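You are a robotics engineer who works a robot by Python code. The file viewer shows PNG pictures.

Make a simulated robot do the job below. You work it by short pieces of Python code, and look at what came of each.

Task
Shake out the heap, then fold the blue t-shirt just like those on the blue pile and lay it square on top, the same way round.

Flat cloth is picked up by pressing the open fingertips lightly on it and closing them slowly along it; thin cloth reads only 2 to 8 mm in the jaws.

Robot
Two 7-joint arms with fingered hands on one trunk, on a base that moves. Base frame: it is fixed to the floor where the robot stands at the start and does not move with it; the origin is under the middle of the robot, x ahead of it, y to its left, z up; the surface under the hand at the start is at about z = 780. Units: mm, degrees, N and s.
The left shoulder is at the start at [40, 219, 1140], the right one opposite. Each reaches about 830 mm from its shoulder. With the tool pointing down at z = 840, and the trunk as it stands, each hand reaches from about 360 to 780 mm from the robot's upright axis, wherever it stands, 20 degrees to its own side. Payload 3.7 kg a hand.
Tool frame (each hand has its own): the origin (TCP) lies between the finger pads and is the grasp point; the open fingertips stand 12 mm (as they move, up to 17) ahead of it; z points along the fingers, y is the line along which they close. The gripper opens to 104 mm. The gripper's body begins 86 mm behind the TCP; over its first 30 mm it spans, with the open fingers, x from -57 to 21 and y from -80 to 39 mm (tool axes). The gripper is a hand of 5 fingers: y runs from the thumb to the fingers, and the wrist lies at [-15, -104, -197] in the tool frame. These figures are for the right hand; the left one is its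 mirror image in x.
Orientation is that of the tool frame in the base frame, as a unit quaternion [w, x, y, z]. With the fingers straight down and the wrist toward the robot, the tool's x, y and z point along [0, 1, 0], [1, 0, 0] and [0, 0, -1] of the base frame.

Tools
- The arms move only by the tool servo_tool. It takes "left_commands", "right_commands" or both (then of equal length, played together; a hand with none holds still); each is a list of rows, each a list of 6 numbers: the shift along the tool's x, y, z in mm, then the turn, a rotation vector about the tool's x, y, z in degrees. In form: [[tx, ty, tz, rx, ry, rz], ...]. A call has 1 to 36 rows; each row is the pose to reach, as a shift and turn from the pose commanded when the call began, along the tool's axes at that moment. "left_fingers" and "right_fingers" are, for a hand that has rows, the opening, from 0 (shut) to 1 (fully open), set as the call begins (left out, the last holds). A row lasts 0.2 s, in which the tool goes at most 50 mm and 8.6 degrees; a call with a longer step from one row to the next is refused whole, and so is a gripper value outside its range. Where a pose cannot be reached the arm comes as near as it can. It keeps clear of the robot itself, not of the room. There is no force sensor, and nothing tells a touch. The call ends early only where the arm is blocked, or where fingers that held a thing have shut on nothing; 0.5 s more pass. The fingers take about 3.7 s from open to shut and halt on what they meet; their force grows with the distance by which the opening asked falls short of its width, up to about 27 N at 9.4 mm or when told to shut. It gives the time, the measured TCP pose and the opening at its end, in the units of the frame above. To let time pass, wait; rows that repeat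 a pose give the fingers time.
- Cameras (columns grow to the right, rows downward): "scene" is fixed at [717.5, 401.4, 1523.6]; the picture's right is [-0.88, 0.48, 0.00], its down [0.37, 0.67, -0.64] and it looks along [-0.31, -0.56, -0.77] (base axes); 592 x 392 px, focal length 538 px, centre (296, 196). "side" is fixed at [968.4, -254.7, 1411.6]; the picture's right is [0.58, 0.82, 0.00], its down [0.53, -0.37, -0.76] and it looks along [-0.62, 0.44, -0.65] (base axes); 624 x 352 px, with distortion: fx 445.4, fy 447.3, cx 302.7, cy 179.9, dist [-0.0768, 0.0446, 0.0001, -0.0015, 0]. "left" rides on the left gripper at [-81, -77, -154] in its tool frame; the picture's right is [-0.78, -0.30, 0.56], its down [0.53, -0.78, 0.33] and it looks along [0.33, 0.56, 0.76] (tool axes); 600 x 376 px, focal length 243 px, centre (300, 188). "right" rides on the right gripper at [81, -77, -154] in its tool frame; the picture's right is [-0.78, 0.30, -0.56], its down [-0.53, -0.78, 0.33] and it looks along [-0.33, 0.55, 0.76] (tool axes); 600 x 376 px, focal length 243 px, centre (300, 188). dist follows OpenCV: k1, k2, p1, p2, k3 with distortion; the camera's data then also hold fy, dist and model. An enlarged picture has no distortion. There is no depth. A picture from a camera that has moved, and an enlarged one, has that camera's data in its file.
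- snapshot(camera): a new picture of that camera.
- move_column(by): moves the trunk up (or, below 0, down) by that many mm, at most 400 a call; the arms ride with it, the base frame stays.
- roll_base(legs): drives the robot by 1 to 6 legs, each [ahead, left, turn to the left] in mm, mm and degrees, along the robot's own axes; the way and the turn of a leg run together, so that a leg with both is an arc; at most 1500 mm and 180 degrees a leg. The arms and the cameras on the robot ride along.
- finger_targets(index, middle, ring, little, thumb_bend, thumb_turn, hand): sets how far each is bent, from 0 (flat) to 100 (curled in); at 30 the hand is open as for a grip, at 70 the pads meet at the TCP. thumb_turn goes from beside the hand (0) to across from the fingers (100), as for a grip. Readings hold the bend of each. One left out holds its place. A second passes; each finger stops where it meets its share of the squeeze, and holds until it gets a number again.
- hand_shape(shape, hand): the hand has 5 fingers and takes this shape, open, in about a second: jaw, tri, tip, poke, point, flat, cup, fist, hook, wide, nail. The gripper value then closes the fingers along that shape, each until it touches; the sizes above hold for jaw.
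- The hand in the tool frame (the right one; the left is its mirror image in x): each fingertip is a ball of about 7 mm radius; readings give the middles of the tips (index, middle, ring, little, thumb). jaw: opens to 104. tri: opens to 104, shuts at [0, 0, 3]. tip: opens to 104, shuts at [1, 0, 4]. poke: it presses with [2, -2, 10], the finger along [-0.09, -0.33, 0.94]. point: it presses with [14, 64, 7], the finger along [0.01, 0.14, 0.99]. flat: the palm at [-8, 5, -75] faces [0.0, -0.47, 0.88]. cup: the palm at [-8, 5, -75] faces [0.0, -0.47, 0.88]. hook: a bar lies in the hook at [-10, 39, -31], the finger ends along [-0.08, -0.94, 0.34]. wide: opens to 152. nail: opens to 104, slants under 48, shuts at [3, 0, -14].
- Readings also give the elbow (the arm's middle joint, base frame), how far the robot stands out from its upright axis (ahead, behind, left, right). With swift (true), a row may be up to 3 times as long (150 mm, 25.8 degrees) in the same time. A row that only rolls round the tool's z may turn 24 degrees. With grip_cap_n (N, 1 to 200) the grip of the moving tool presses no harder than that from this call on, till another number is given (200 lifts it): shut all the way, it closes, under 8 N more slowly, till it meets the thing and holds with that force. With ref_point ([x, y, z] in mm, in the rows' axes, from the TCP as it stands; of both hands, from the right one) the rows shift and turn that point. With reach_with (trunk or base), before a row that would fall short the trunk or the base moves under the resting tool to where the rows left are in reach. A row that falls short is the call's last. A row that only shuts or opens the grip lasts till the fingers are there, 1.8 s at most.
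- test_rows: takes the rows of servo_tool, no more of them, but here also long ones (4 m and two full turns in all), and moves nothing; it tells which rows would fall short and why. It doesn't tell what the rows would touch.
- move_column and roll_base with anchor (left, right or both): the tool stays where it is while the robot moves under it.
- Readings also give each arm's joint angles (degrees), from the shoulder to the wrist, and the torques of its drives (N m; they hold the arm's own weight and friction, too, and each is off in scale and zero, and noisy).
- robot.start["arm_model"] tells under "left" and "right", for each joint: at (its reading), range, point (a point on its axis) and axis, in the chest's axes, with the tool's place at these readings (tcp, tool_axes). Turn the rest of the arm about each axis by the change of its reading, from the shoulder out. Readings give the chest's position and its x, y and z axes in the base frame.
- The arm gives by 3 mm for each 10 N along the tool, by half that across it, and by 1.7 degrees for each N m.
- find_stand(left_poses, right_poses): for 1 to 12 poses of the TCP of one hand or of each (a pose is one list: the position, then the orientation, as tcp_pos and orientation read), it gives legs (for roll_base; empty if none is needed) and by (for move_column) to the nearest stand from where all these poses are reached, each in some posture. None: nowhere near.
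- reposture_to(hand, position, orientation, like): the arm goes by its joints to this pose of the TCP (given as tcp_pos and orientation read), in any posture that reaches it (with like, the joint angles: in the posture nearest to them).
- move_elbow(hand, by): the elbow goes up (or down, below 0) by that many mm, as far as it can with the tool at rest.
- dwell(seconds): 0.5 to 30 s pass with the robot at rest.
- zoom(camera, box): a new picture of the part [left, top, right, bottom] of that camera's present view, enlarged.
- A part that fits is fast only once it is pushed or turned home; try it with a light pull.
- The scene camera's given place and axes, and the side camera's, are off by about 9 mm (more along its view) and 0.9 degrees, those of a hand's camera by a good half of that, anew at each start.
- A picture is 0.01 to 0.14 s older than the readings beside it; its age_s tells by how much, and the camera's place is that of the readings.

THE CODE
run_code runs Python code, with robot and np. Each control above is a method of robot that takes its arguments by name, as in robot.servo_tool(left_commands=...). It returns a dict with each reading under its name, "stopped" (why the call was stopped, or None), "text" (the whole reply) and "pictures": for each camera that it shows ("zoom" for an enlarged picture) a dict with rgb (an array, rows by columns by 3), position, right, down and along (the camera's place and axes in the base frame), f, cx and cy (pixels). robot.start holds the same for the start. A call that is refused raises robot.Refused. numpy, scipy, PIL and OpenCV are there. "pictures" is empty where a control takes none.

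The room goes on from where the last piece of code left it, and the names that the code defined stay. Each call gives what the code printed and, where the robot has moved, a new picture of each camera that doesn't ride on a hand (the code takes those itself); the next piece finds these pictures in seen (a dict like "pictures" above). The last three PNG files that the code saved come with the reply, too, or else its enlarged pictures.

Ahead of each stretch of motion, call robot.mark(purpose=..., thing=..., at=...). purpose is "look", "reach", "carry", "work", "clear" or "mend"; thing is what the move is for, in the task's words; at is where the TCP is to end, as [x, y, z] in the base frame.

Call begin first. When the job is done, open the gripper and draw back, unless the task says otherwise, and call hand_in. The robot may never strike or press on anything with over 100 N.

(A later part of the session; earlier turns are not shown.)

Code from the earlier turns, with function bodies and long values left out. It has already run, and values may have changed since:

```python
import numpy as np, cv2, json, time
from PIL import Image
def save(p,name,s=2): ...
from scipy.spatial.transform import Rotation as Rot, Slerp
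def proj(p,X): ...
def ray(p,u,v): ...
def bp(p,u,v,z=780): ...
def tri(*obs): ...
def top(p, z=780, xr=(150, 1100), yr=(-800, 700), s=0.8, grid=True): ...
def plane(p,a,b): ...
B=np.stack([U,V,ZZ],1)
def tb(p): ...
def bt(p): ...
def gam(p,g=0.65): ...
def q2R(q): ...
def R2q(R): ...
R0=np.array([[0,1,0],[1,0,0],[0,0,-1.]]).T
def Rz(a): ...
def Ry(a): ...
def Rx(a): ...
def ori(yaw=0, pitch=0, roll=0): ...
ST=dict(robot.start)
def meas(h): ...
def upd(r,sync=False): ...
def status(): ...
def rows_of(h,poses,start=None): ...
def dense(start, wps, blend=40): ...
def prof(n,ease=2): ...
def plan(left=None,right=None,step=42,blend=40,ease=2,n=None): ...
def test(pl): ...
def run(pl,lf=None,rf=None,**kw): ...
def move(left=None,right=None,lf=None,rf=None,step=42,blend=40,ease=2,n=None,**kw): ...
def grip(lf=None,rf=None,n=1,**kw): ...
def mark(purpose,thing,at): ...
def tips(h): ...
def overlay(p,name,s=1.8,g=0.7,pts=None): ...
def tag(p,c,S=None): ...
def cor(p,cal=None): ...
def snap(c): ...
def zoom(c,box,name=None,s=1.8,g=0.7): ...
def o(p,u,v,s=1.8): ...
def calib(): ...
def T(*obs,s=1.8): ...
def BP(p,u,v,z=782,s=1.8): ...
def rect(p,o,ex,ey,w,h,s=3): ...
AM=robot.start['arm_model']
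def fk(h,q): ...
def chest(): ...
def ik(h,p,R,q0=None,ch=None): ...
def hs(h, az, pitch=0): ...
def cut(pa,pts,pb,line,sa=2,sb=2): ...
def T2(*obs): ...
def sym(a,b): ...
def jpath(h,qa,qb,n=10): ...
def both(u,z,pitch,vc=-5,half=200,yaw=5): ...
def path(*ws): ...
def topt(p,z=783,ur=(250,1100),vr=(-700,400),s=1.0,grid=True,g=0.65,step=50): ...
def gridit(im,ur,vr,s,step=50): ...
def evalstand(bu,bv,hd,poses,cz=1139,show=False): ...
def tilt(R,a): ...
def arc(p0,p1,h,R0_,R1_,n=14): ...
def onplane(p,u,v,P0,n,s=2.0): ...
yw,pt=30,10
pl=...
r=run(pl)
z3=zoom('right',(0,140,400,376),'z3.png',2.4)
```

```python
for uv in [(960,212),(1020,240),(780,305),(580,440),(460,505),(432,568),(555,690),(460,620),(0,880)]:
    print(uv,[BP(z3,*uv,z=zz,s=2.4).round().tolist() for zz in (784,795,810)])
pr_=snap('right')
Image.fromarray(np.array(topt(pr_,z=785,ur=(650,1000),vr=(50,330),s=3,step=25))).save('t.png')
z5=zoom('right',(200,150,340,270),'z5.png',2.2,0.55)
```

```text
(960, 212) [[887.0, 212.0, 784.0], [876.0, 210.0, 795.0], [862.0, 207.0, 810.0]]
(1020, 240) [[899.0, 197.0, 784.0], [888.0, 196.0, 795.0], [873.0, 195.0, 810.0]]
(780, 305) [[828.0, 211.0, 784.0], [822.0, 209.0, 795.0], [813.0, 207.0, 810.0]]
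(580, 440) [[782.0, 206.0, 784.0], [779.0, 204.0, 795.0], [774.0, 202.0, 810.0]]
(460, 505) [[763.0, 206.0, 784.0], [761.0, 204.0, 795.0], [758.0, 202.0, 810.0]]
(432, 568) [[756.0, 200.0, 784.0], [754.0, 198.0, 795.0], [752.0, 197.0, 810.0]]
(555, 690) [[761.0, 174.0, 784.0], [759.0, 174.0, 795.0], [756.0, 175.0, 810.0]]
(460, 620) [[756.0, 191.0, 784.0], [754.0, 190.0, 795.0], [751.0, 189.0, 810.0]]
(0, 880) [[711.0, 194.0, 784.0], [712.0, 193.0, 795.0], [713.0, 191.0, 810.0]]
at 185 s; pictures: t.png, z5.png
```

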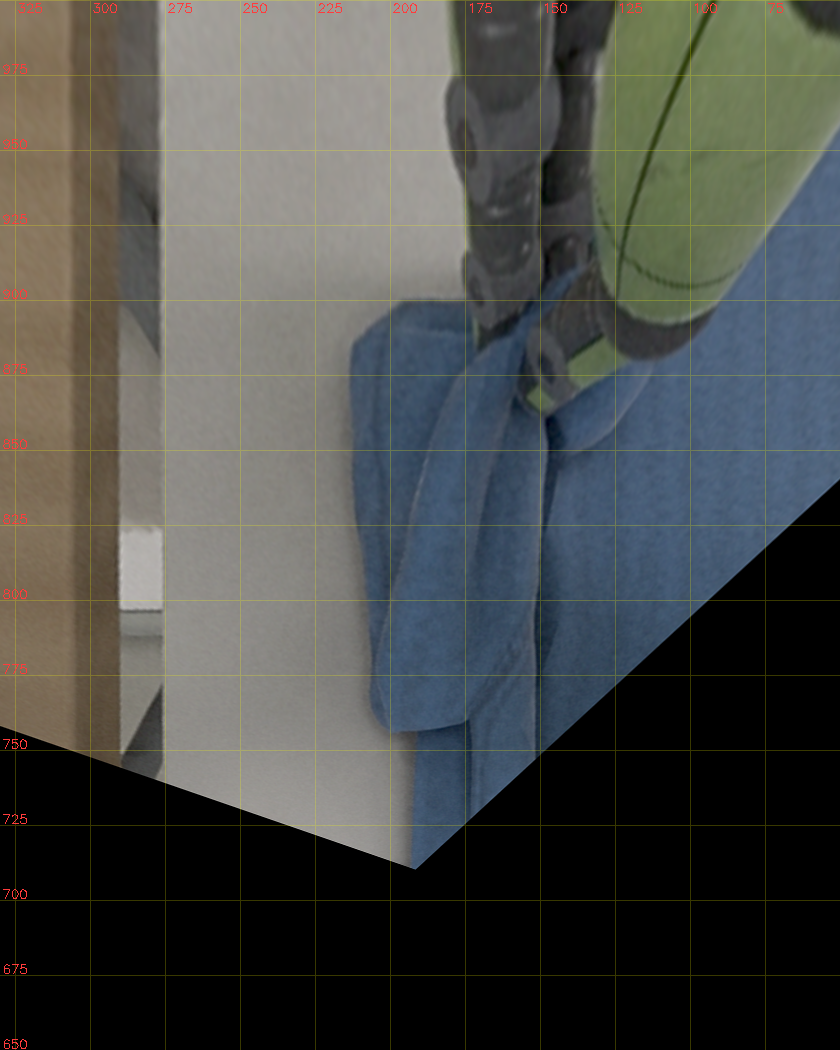

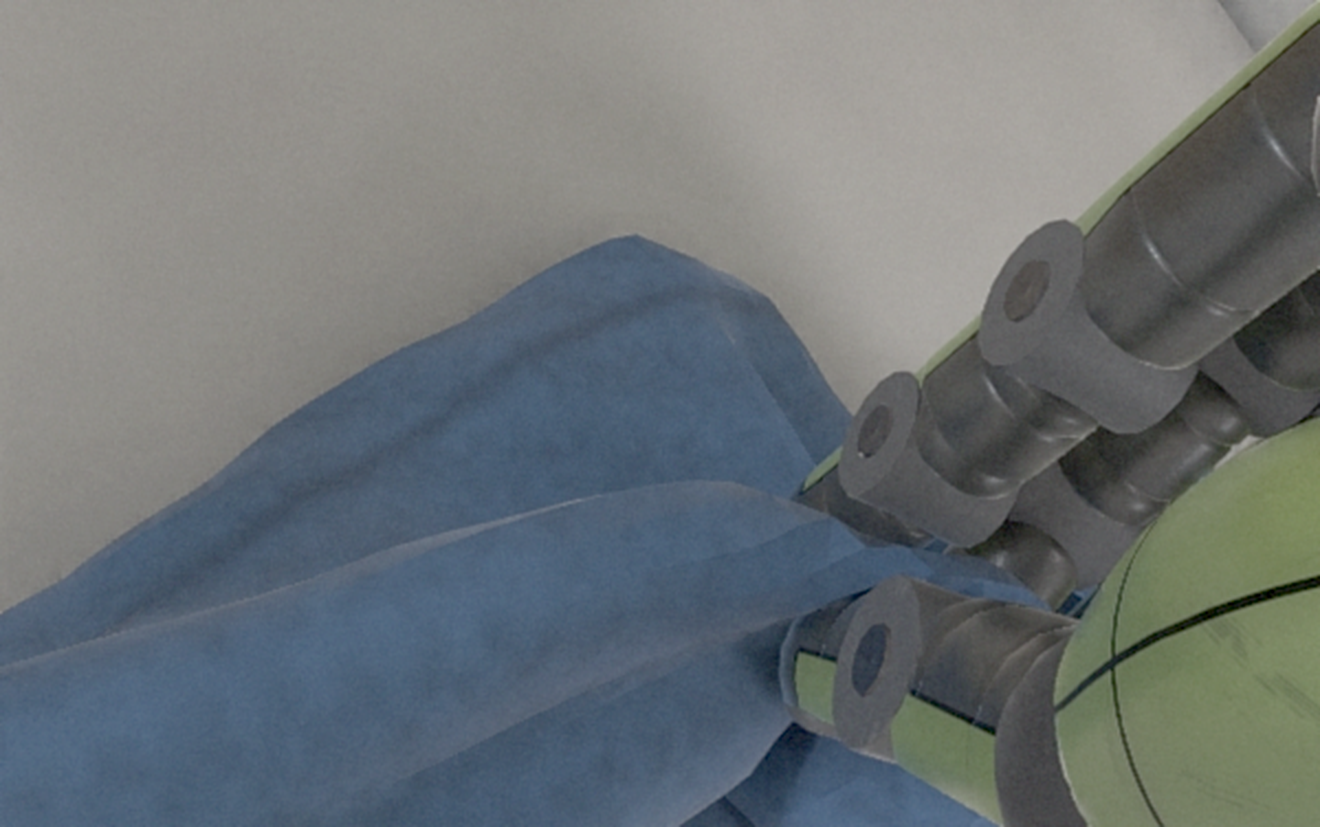

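```python
mark('mend','blue t-shirt left sleeve cuff',(858,196,850))
r=grip(rf=0.33)
pl=plan(right=[(np.array([856,160,850.]),ori(25,8)),(np.array([856,196,858.]),ori(14,4))],step=25,blend=20)
r=test(pl); print(r['text'][:160])
if 'every row' in r['text']:
    r=run(pl)
status()
z3=zoom('right',(80,120,400,376),'z3.png',2.4)
z1=zoom('side',(480,170,624,320),'z1.png',2.4)
```

```text
6 rows: every row is in reach
right fingertips at the last pose, as now bent (base frame): [[779.0, 455.0, 856.0], [789.0, 441.0, 856.0], [796.0, 427.0, 860.0], [805.0, 415.0, 872.0], [740.0, 425.0, 853.0]]
every row is in reach
right fingertips at the last pose, as now bent (base frame): [[779.0, 455.0, 856.0], [789.0, 441.0, 856.0], [796.0, 427.0, 860.0], [805.0,
left [363.7 159.8 849.4] cmd [362. 158. 850.] z [-0.01  0.14 -0.99] y [ 0.09 -0.99 -0.14] w 0.0 j [84.0, 28.0, -99.0, 119.0, 100.0, -61.0, -47.0] elb [ 151.  426. 1105.]
right [856.  195.9 857.8] cmd [856. 196. 858.] z [ 0.07  0.02 -1.  ] y [0.97 0.24 0.07] w 35.8 j [74.0, 43.0, -81.0, 78.0, -141.0, 72.0, -105.0] elb [ 681. -134. 1074.]
t 187.4 base [182. -52.] 47.0 chest [ 187.  -50. 1138.] stopped None
at 188 s; pictures: scene, side, z3.png, z1.png
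```

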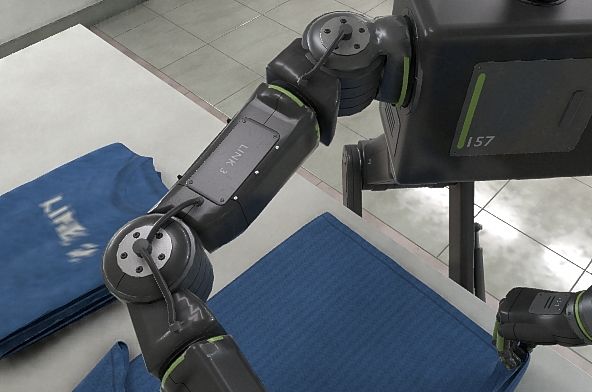

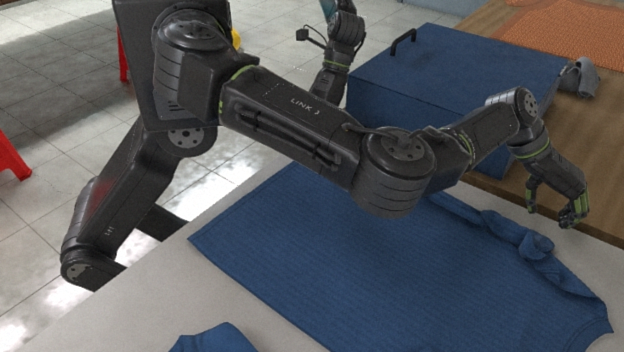

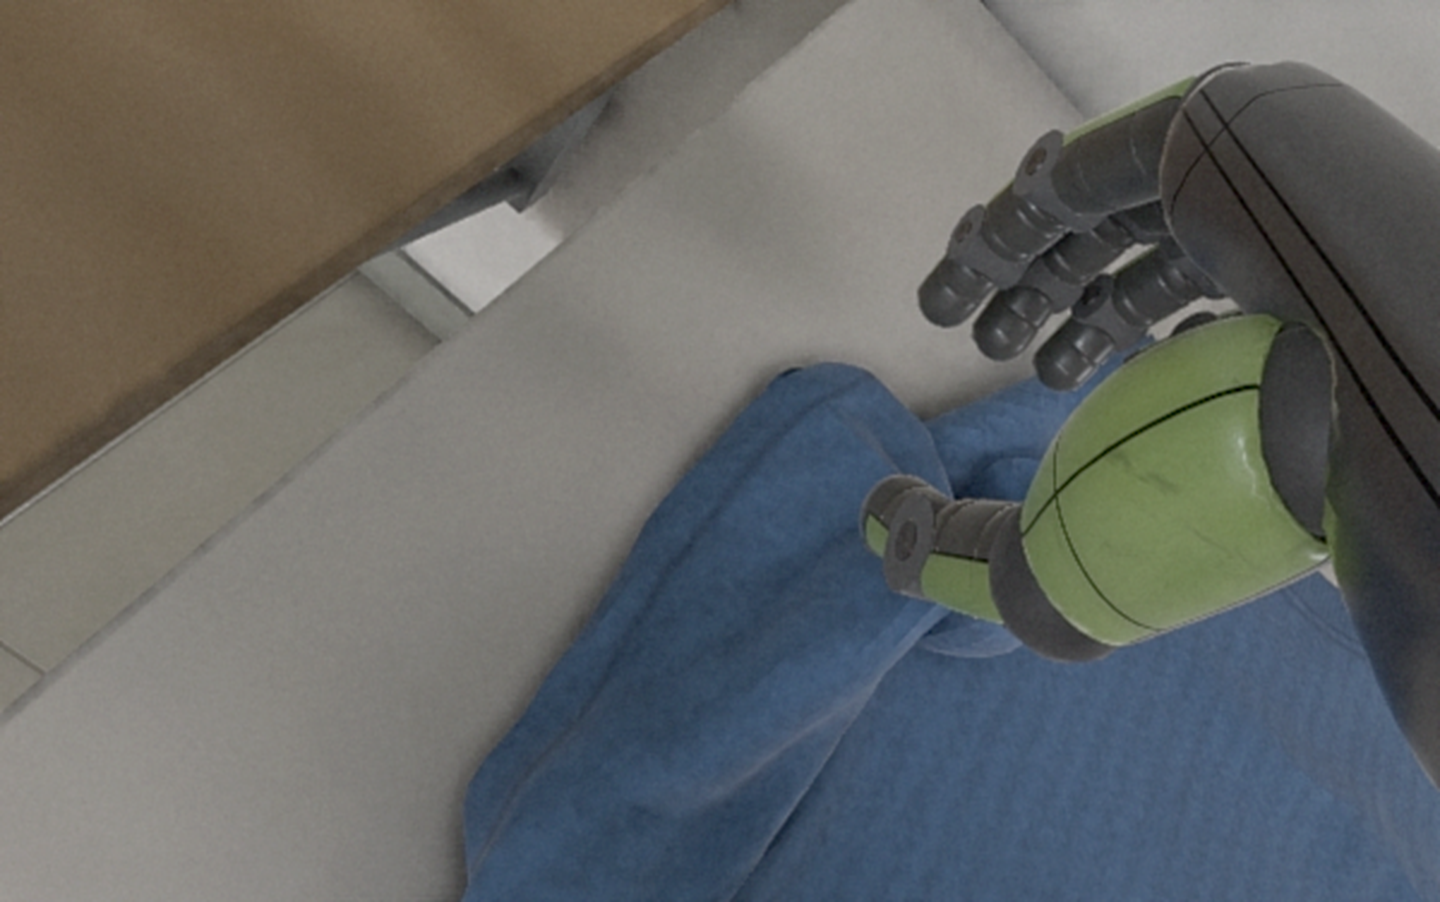

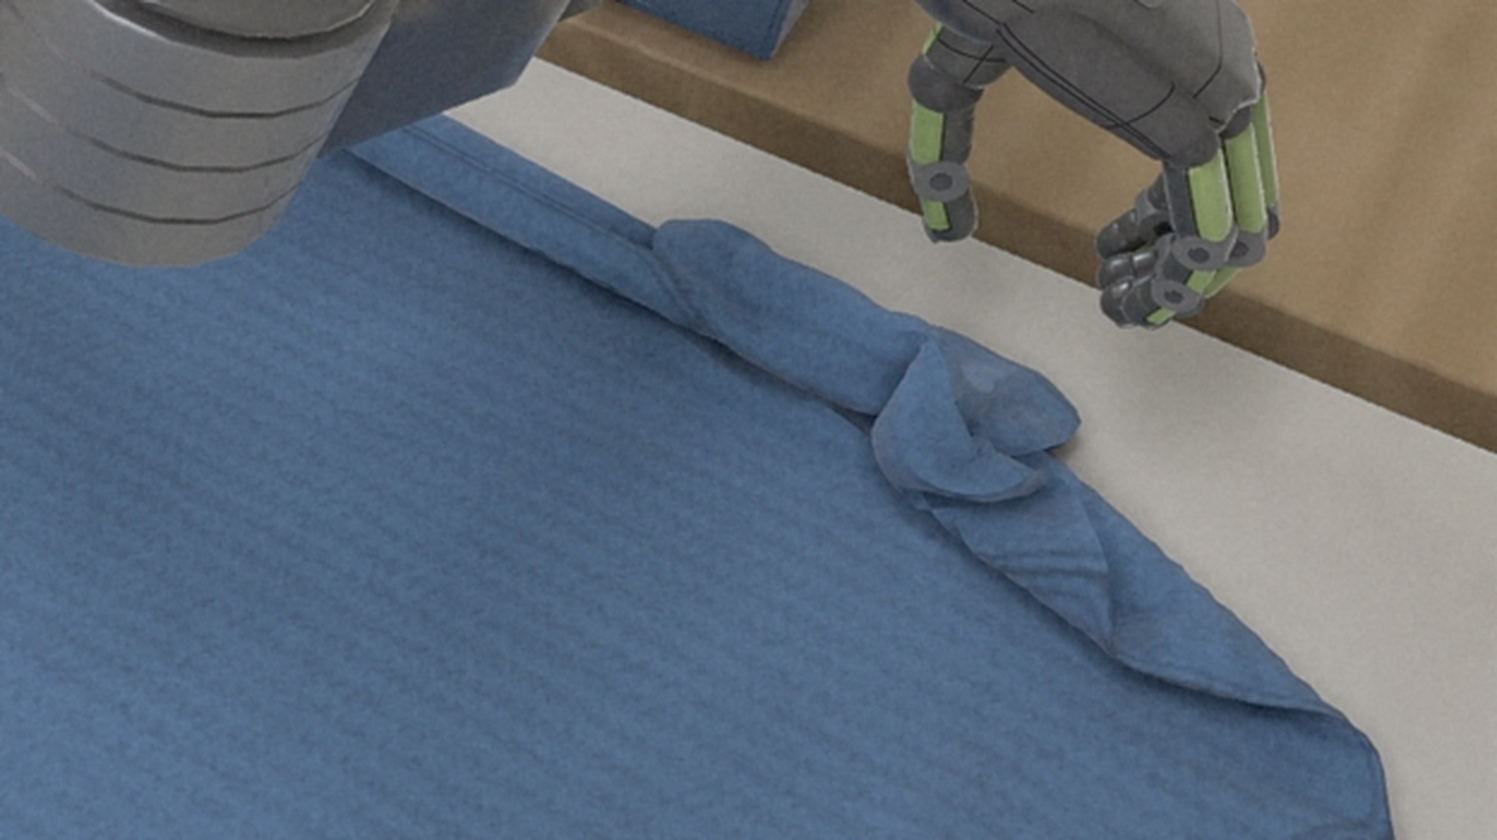

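```python
pr_=snap('right')
z5=zoom('right',(170,190,330,310),'z5.png',2.2,0.55)
z1=zoom('side',(500,215,590,275),'z1.png',2.2,0.6)
a=topt(z3,z=790,ur=(720,950),vr=(90,290),s=4,step=20); b=topt(z1,z=790,ur=(720,950),vr=(90,290),s=4,step=20)
Image.fromarray(np.hstack([np.array(a),np.array(b)])).save('t.png')
```

```text
at 188 s; pictures: z5.png, z1.png, t.png
```

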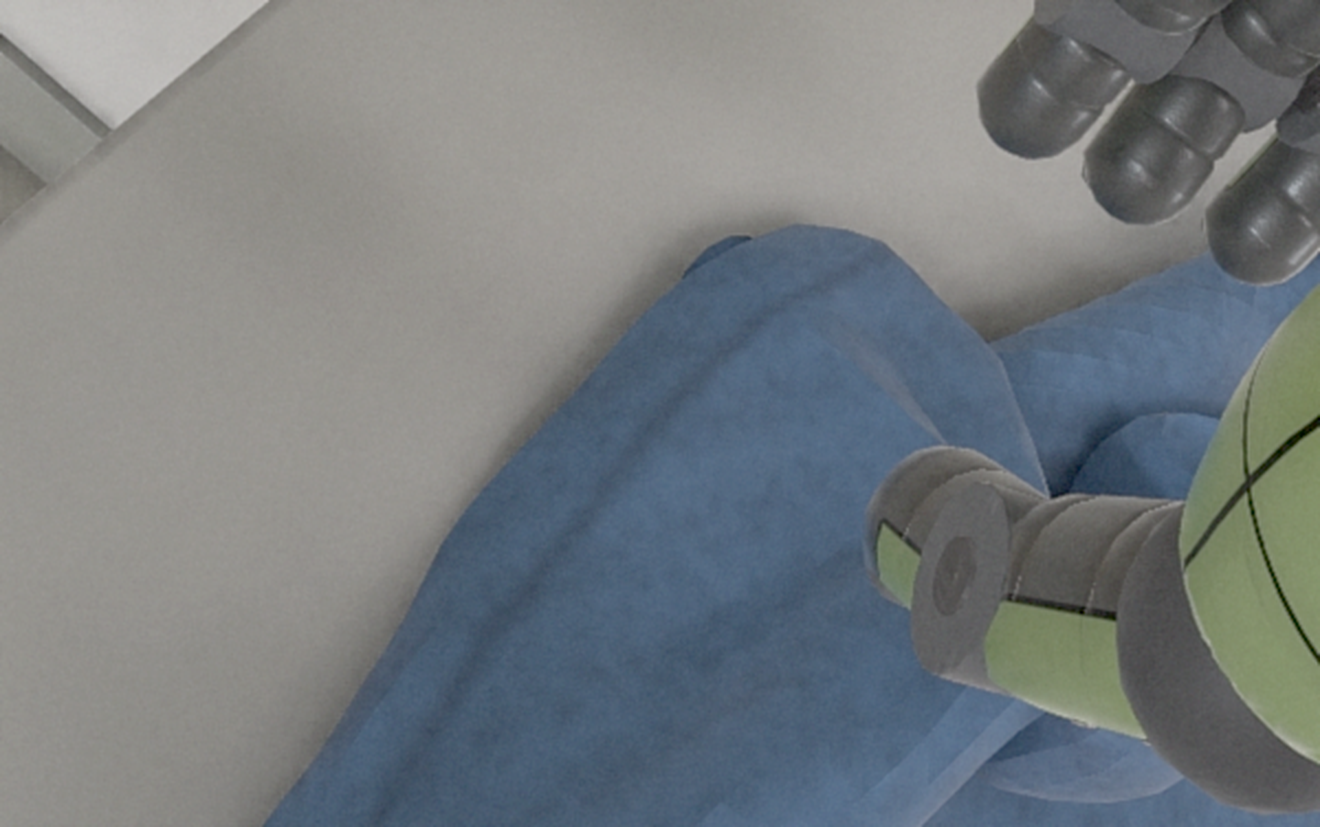

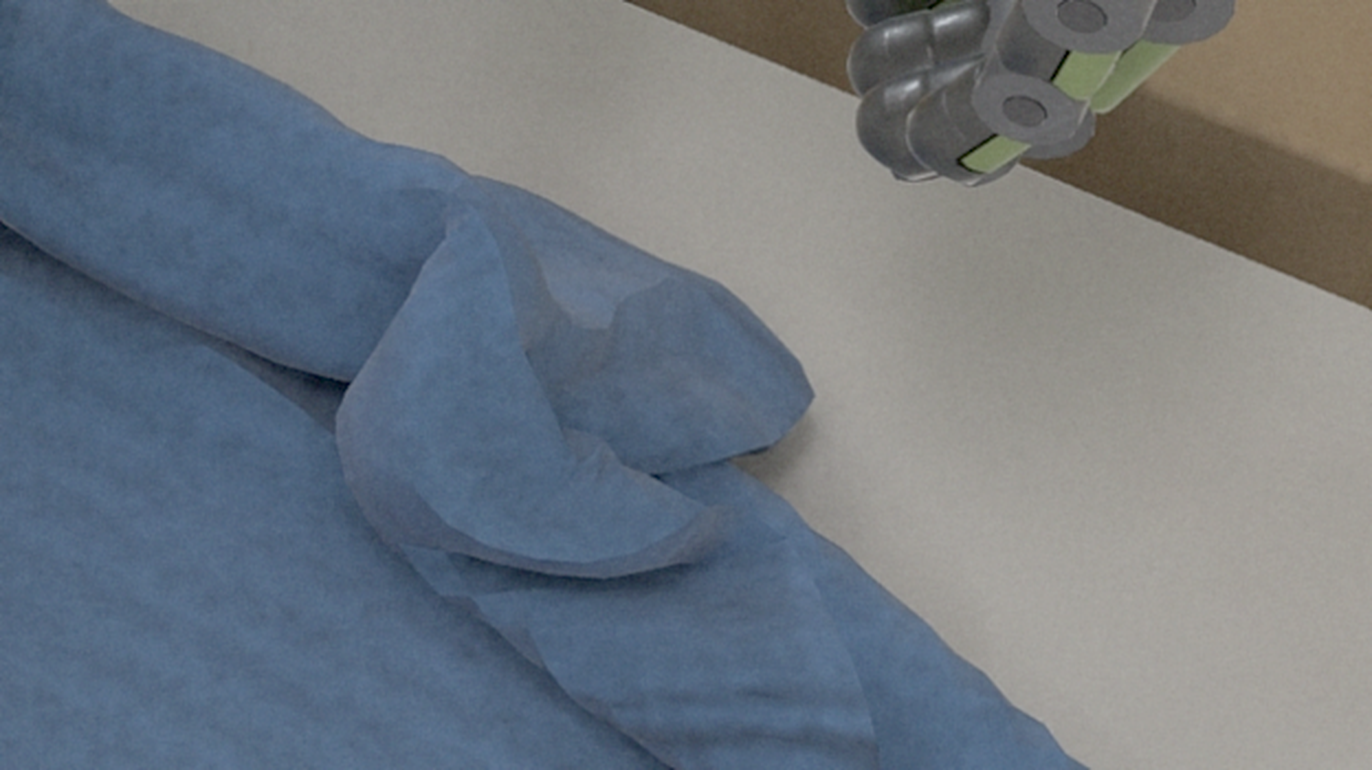

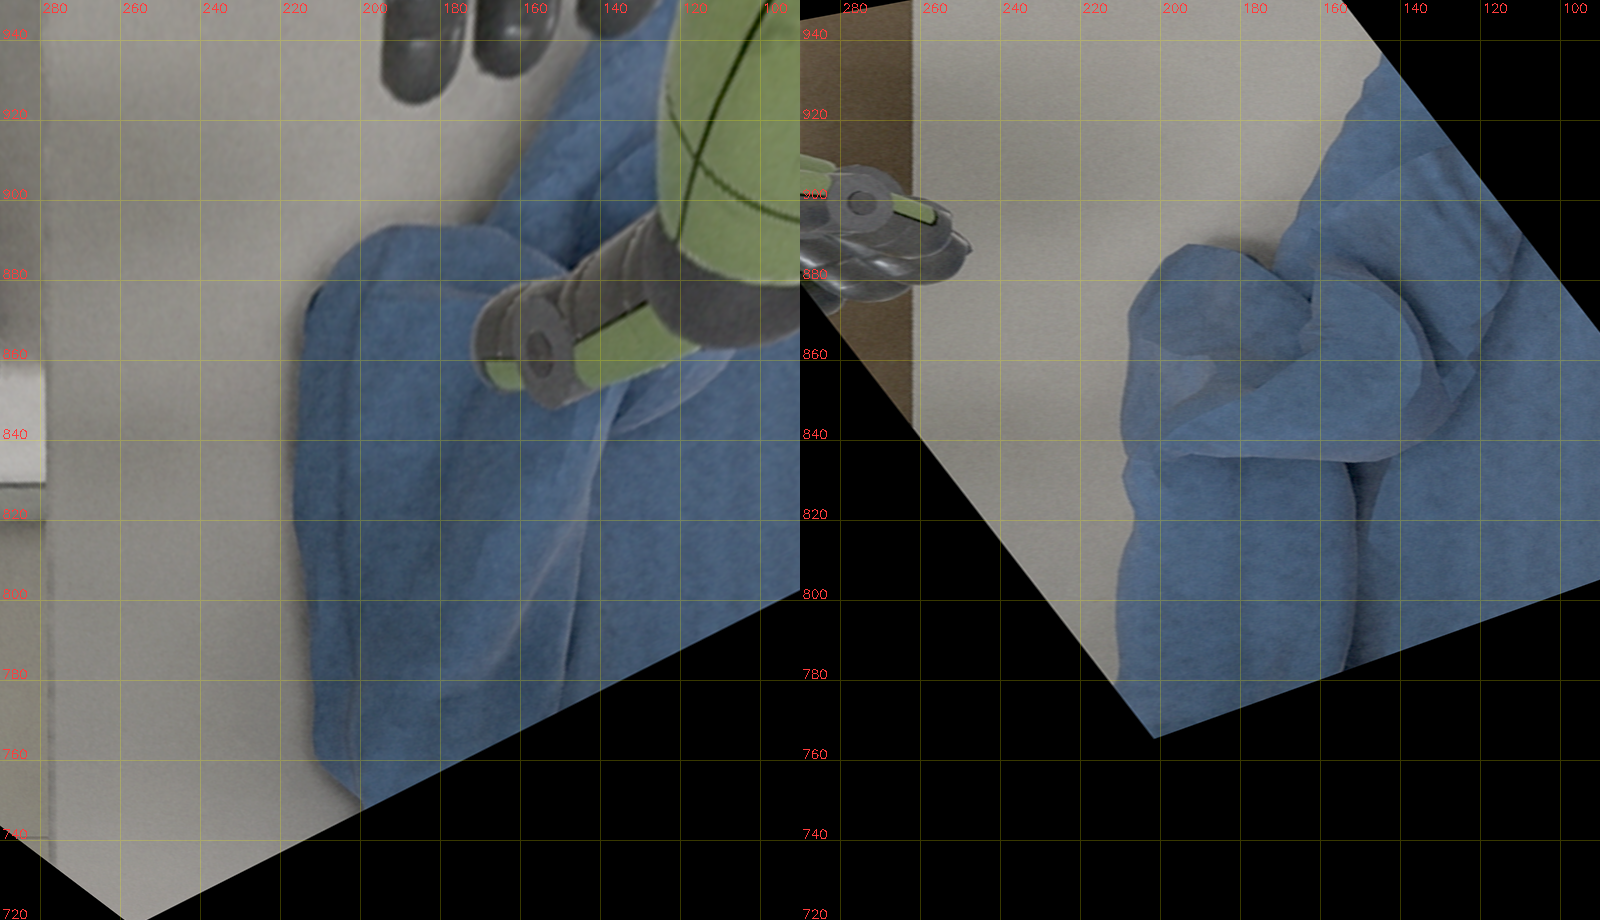

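```python
def orl(yaw,pitch,lean):
    # lean>0: fingertips tilt to the hand's left (+v at yaw 0)
    return Rz(yaw)@Rot.from_euler('x',lean,degrees=True).as_matrix()@Ry(-pitch)@R0
print(orl(0,0,10)[:,2])
mark('reach','blue t-shirt left sleeve cuff',(860,200,790))
Rg=orl(6,3,-10)
pl=plan(right=[(np.array([860,203,815.]),Rg),(np.array([860,201,790.]),Rg)],step=20,blend=15)
r=test(pl); print(r['text'][:160])
if 'every row' in r['text']:
    r=run(pl); status(); print(np.round(ST['right_fingertips'],1)); print((tips('right')@B).round())
    z5=zoom('right',(170,150,370,310),'z5.png',2.2,0.55)
    z1=zoom('side',(500,205,600,275),'z1.png',2.2,0.6)
```

```text
[ 0.          0.17364818 -0.98480775]
7 rows: every row is in reach
right fingertips at the last pose, as now bent (base frame): [[784.0, 458.0, 786.0], [792.0, 443.0, 789.0], [796.0, 429.0, 796.0], [803.0, 418.0, 810.0], [741.0, 433.0, 786.0]]
every row is in reach
right fingertips at the last pose, as now bent (base frame): [[784.0, 458.0, 786.0], [792.0, 443.0, 789.0], [796.0, 429.0, 796.0], [803.0,
left [362.8 159.6 849.9] cmd [362. 158. 850.] z [-0.01  0.14 -0.99] y [ 0.09 -0.99 -0.14] w 0.0 j [84.0, 28.0, -99.0, 119.0, 100.0, -61.0, -47.0] elb [ 151.  426. 1105.]
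right [859.6 201.5 793. ] cmd [860. 201. 790.] z [ 0.07 -0.16 -0.98] y [0.99 0.12 0.05] w 35.8 j [72.0, 30.0, -85.0, 59.0, -144.0, 76.0, -103.0] elb [ 660.  -68. 1050.]
t 190.0 base [182. -52.] 47.0 chest [ 187.  -50. 1138.] stopped None
[[  6.2  23.6   4.4]
 [-10.   24.8   3.4]
 [-27.6  23.7  -0.1]
 [-42.2  26.  -11.5]
 [ -0.6 -24.3   3.1]]
[[883. 210. 789.]
 [885. 194. 793.]
 [886. 177. 799.]
 [889. 165. 813.]
 [836. 198. 789.]]
at 191 s; pictures: scene, side, z5.png, z1.png
```

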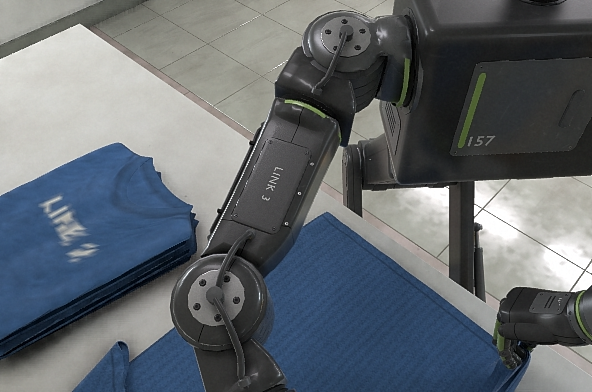

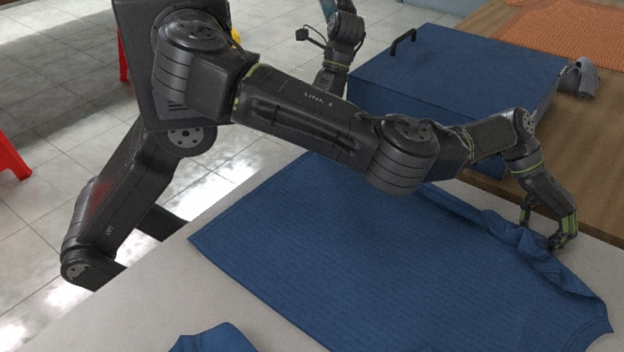

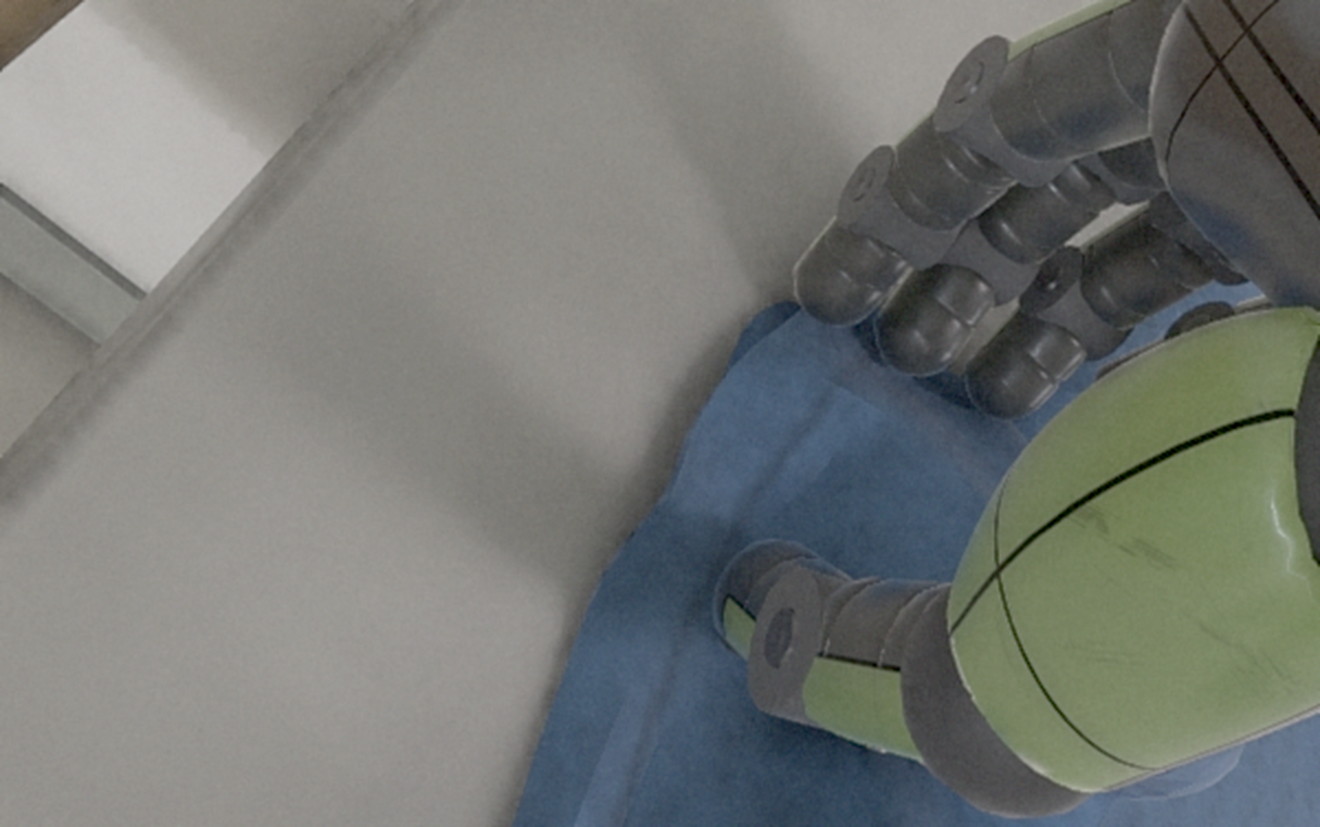

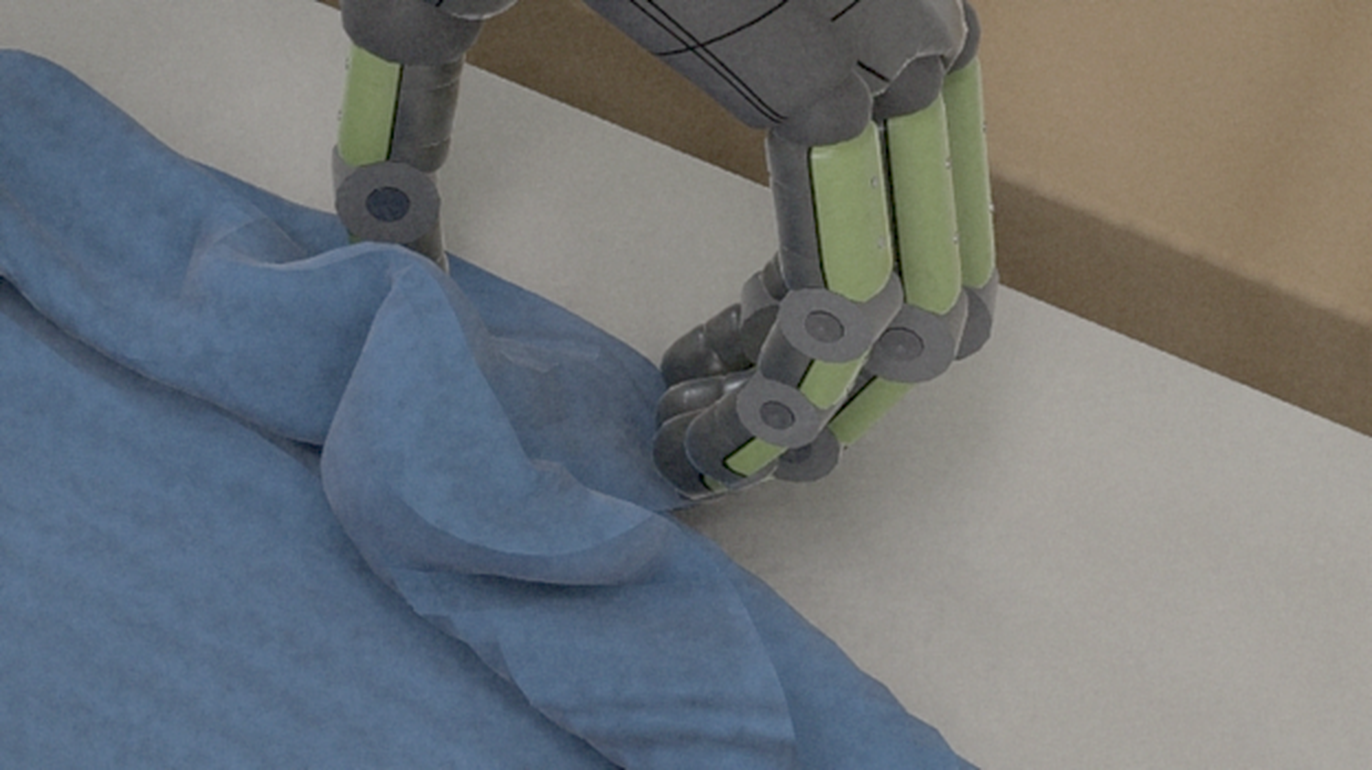

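```python
r=grip(rf=0)
print(np.round(ST['right_fingertips'],1))
mark('work','blue t-shirt left sleeve',(862,200,830))
r=move(right=[(np.array([862,200,830.]),orl(10,4,-4))],n=3)
status(); print(np.round(ST['right_fingertips'],1))
z5=zoom('right',(130,150,370,330),'z5.png',2.2,0.55)
z1=zoom('side',(480,185,610,285),'z1.png',2.2,0.6)
```

```text
[[  7.2   6.9   4.7]
 [-10.2   5.1   4.6]
 [-28.8   0.5  -0.4]
 [-41.7   1.1 -11.6]
 [  1.2  -7.2   3.9]]
left [363.7 160.2 848.7] cmd [362. 158. 850.] z [-0.01  0.14 -0.99] y [ 0.09 -0.99 -0.14] w 0.0 j [84.0, 28.0, -99.0, 119.0, 100.0, -61.0, -47.0] elb [ 151.  426. 1105.]
right [862.5 200.8 830.4] cmd [862. 200. 830.] z [ 0.08 -0.06 -1.  ] y [0.98 0.18 0.07] w 0.0 j [73.0, 37.0, -83.0, 70.0, -143.0, 74.0, -103.0] elb [ 674. -105. 1066.]
t 194.2 base [182. -52.] 47.0 chest [ 187.  -50. 1138.] stopped None
[[  7.2   6.9   4.7]
 [ -6.9   5.9   6. ]
 [-28.8   0.5  -0.4]
 [-41.7   1.1 -11.6]
 [  1.7  -6.7   4.5]]
at 194 s; pictures: scene, side, z5.png, z1.png
```

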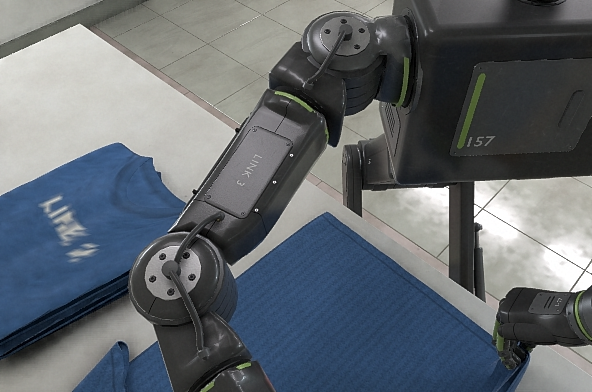

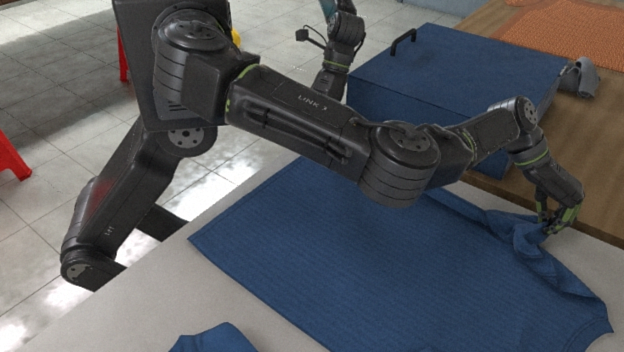

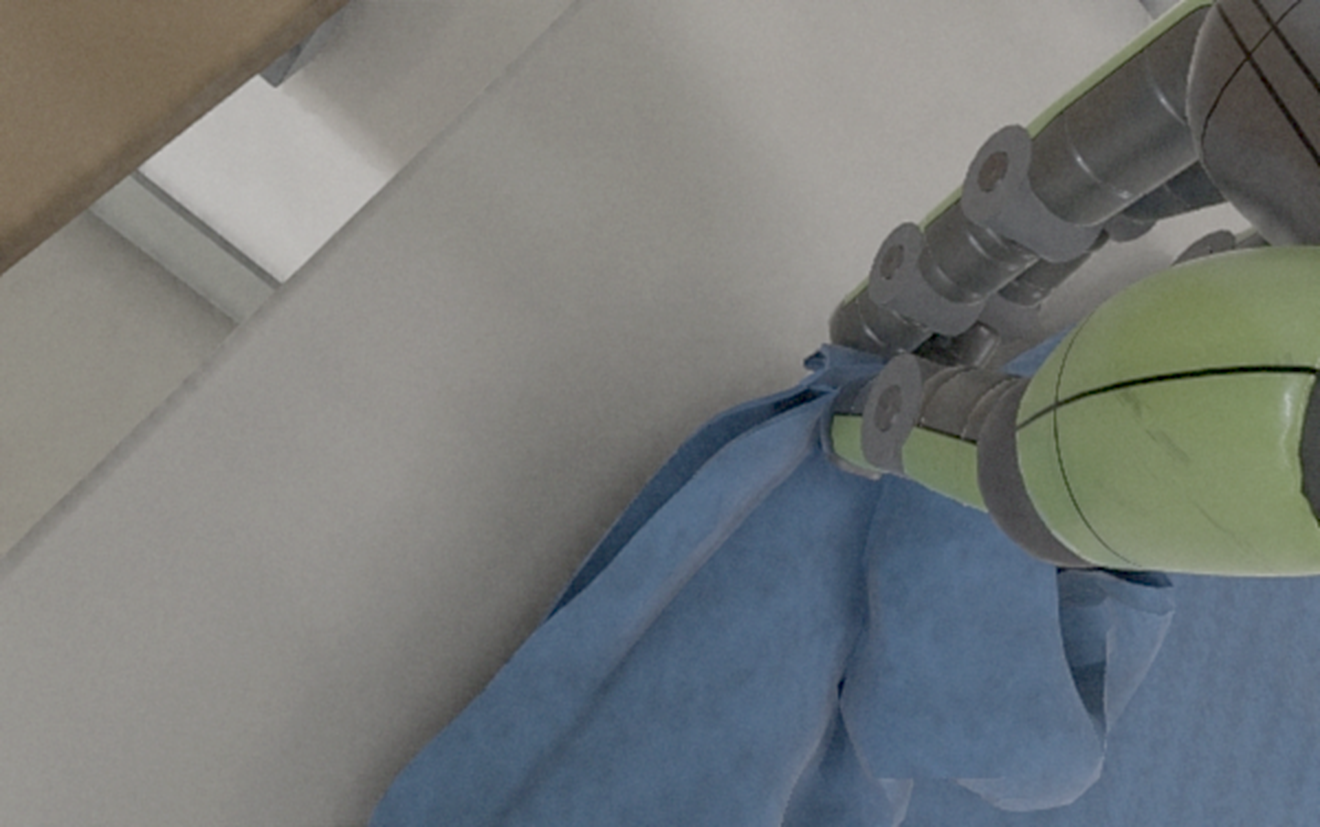

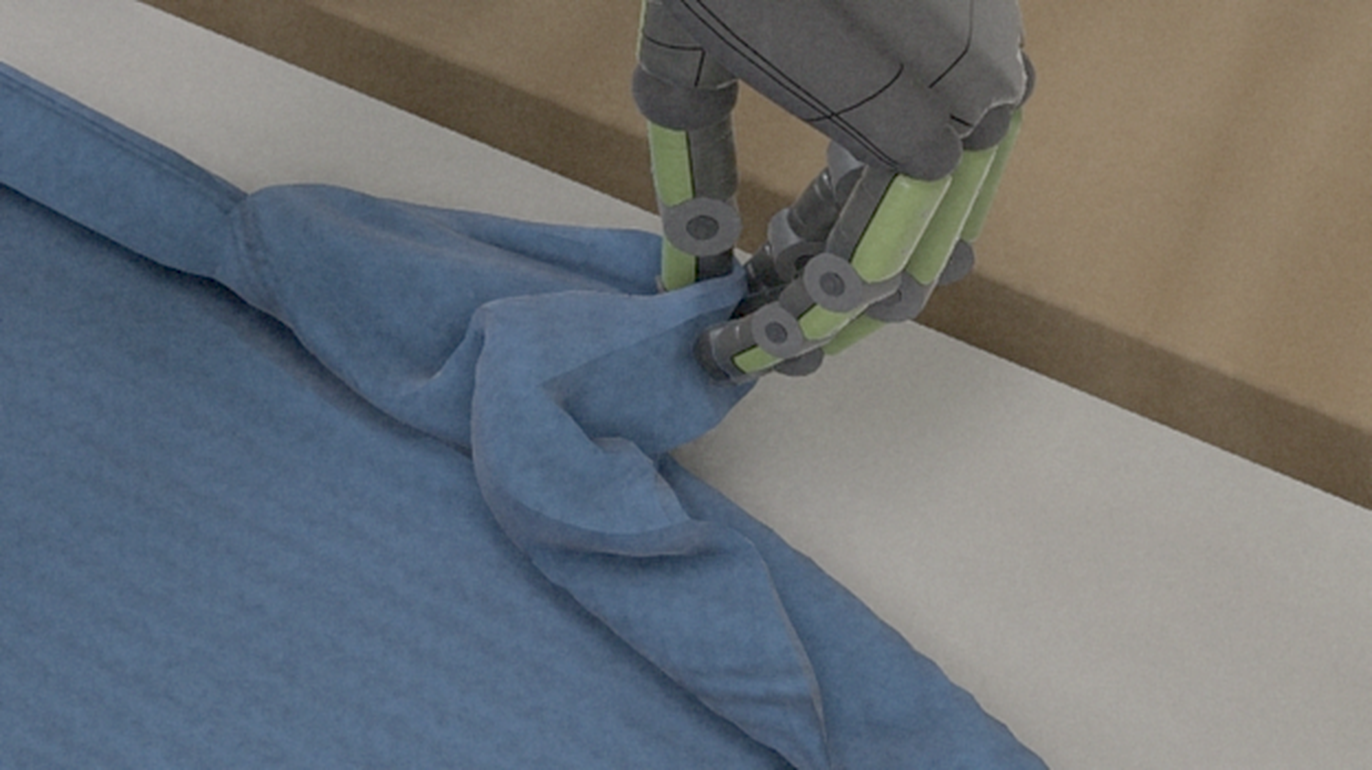

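```python
mark('work','blue t-shirt left sleeve',(868,300,856))
pl=plan(left=[(np.array([365,190,838.]),ori(-85,-8))],right=[(np.array([866,245,885.]),ori(22,12)),(np.array([868,285,885.]),ori(30,16)),(np.array([868,305,852.]),ori(32,16))],step=25,blend=25)
r=test(pl); print(r['text'][:260])
if 'every row' in r['text']:
    r=run(pl); status(); print(np.round(ST['right_fingertips'],1)); print(np.round(ST['left_fingertips'],1))
    z3=zoom('right',(0,120,480,376),'z3.png',2.4)
    z1=zoom('side',(380,130,624,352),'z1.png',2.4,0.6)
```

```text
9 rows: every row is in reach
left fingertips at the last pose, as now bent (base frame): [[290.0, 281.0, 830.0], [306.0, 296.0, 833.0], [320.0, 301.0, 836.0], [336.0, 303.0, 849.0], [291.0, 293.0, 834.0]]
right fingertips at the last pose, as now bent (base frame): [[741.0, 556.0, 849.0], [751.0, 547.0, 848.0], [762.0, 527.0, 852.0], [771.0, 516.0, 864.0], [736.0, 543.0, 846.0]]
every row is in reach
left fingertips at the last pose, as now bent (base frame): [[290.0, 281.0, 830.0], [306.0, 296.0, 833.0], [320.0, 301.0, 836.0], [336.0, 303.0, 849.0], [291.0, 293.0, 834.0]]
right fingertips at the last pose, as now bent (base frame): [
left [366.4 191.9 837.5] cmd [365. 190. 838.] z [-0.01  0.14 -0.99] y [ 0.09 -0.99 -0.14] w 0.0 j [83.0, 31.0, -100.0, 115.0, 102.0, -61.0, -54.0] elb [ 135.  431. 1102.]
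right [868.3 305.2 852.4] cmd [868. 305. 852.] z [ 0.23  0.15 -0.96] y [0.82 0.51 0.28] w 0.0 j [74.0, 31.0, -84.0, 62.0, -149.0, 50.0, -112.0] elb [ 663.  -70. 1063.]
t 196.7 base [182. -52.] 47.0 chest [ 187.  -50. 1138.] stopped None
[[  7.2   6.9   4.7]
 [ -6.9   5.9   6. ]
 [-28.8   0.5  -0.4]
 [-41.7   1.1 -11.6]
 [  1.7  -6.7   4.5]]
[[ -7.6   8.1   6.1]
 [ 12.4  -0.7   3.8]
 [ 28.1  -0.6   1.4]
 [ 42.6   2.5 -11.8]
 [ -2.2  -2.9   3.9]]
at 197 s; pictures: scene, side, z3.png, z1.png
```

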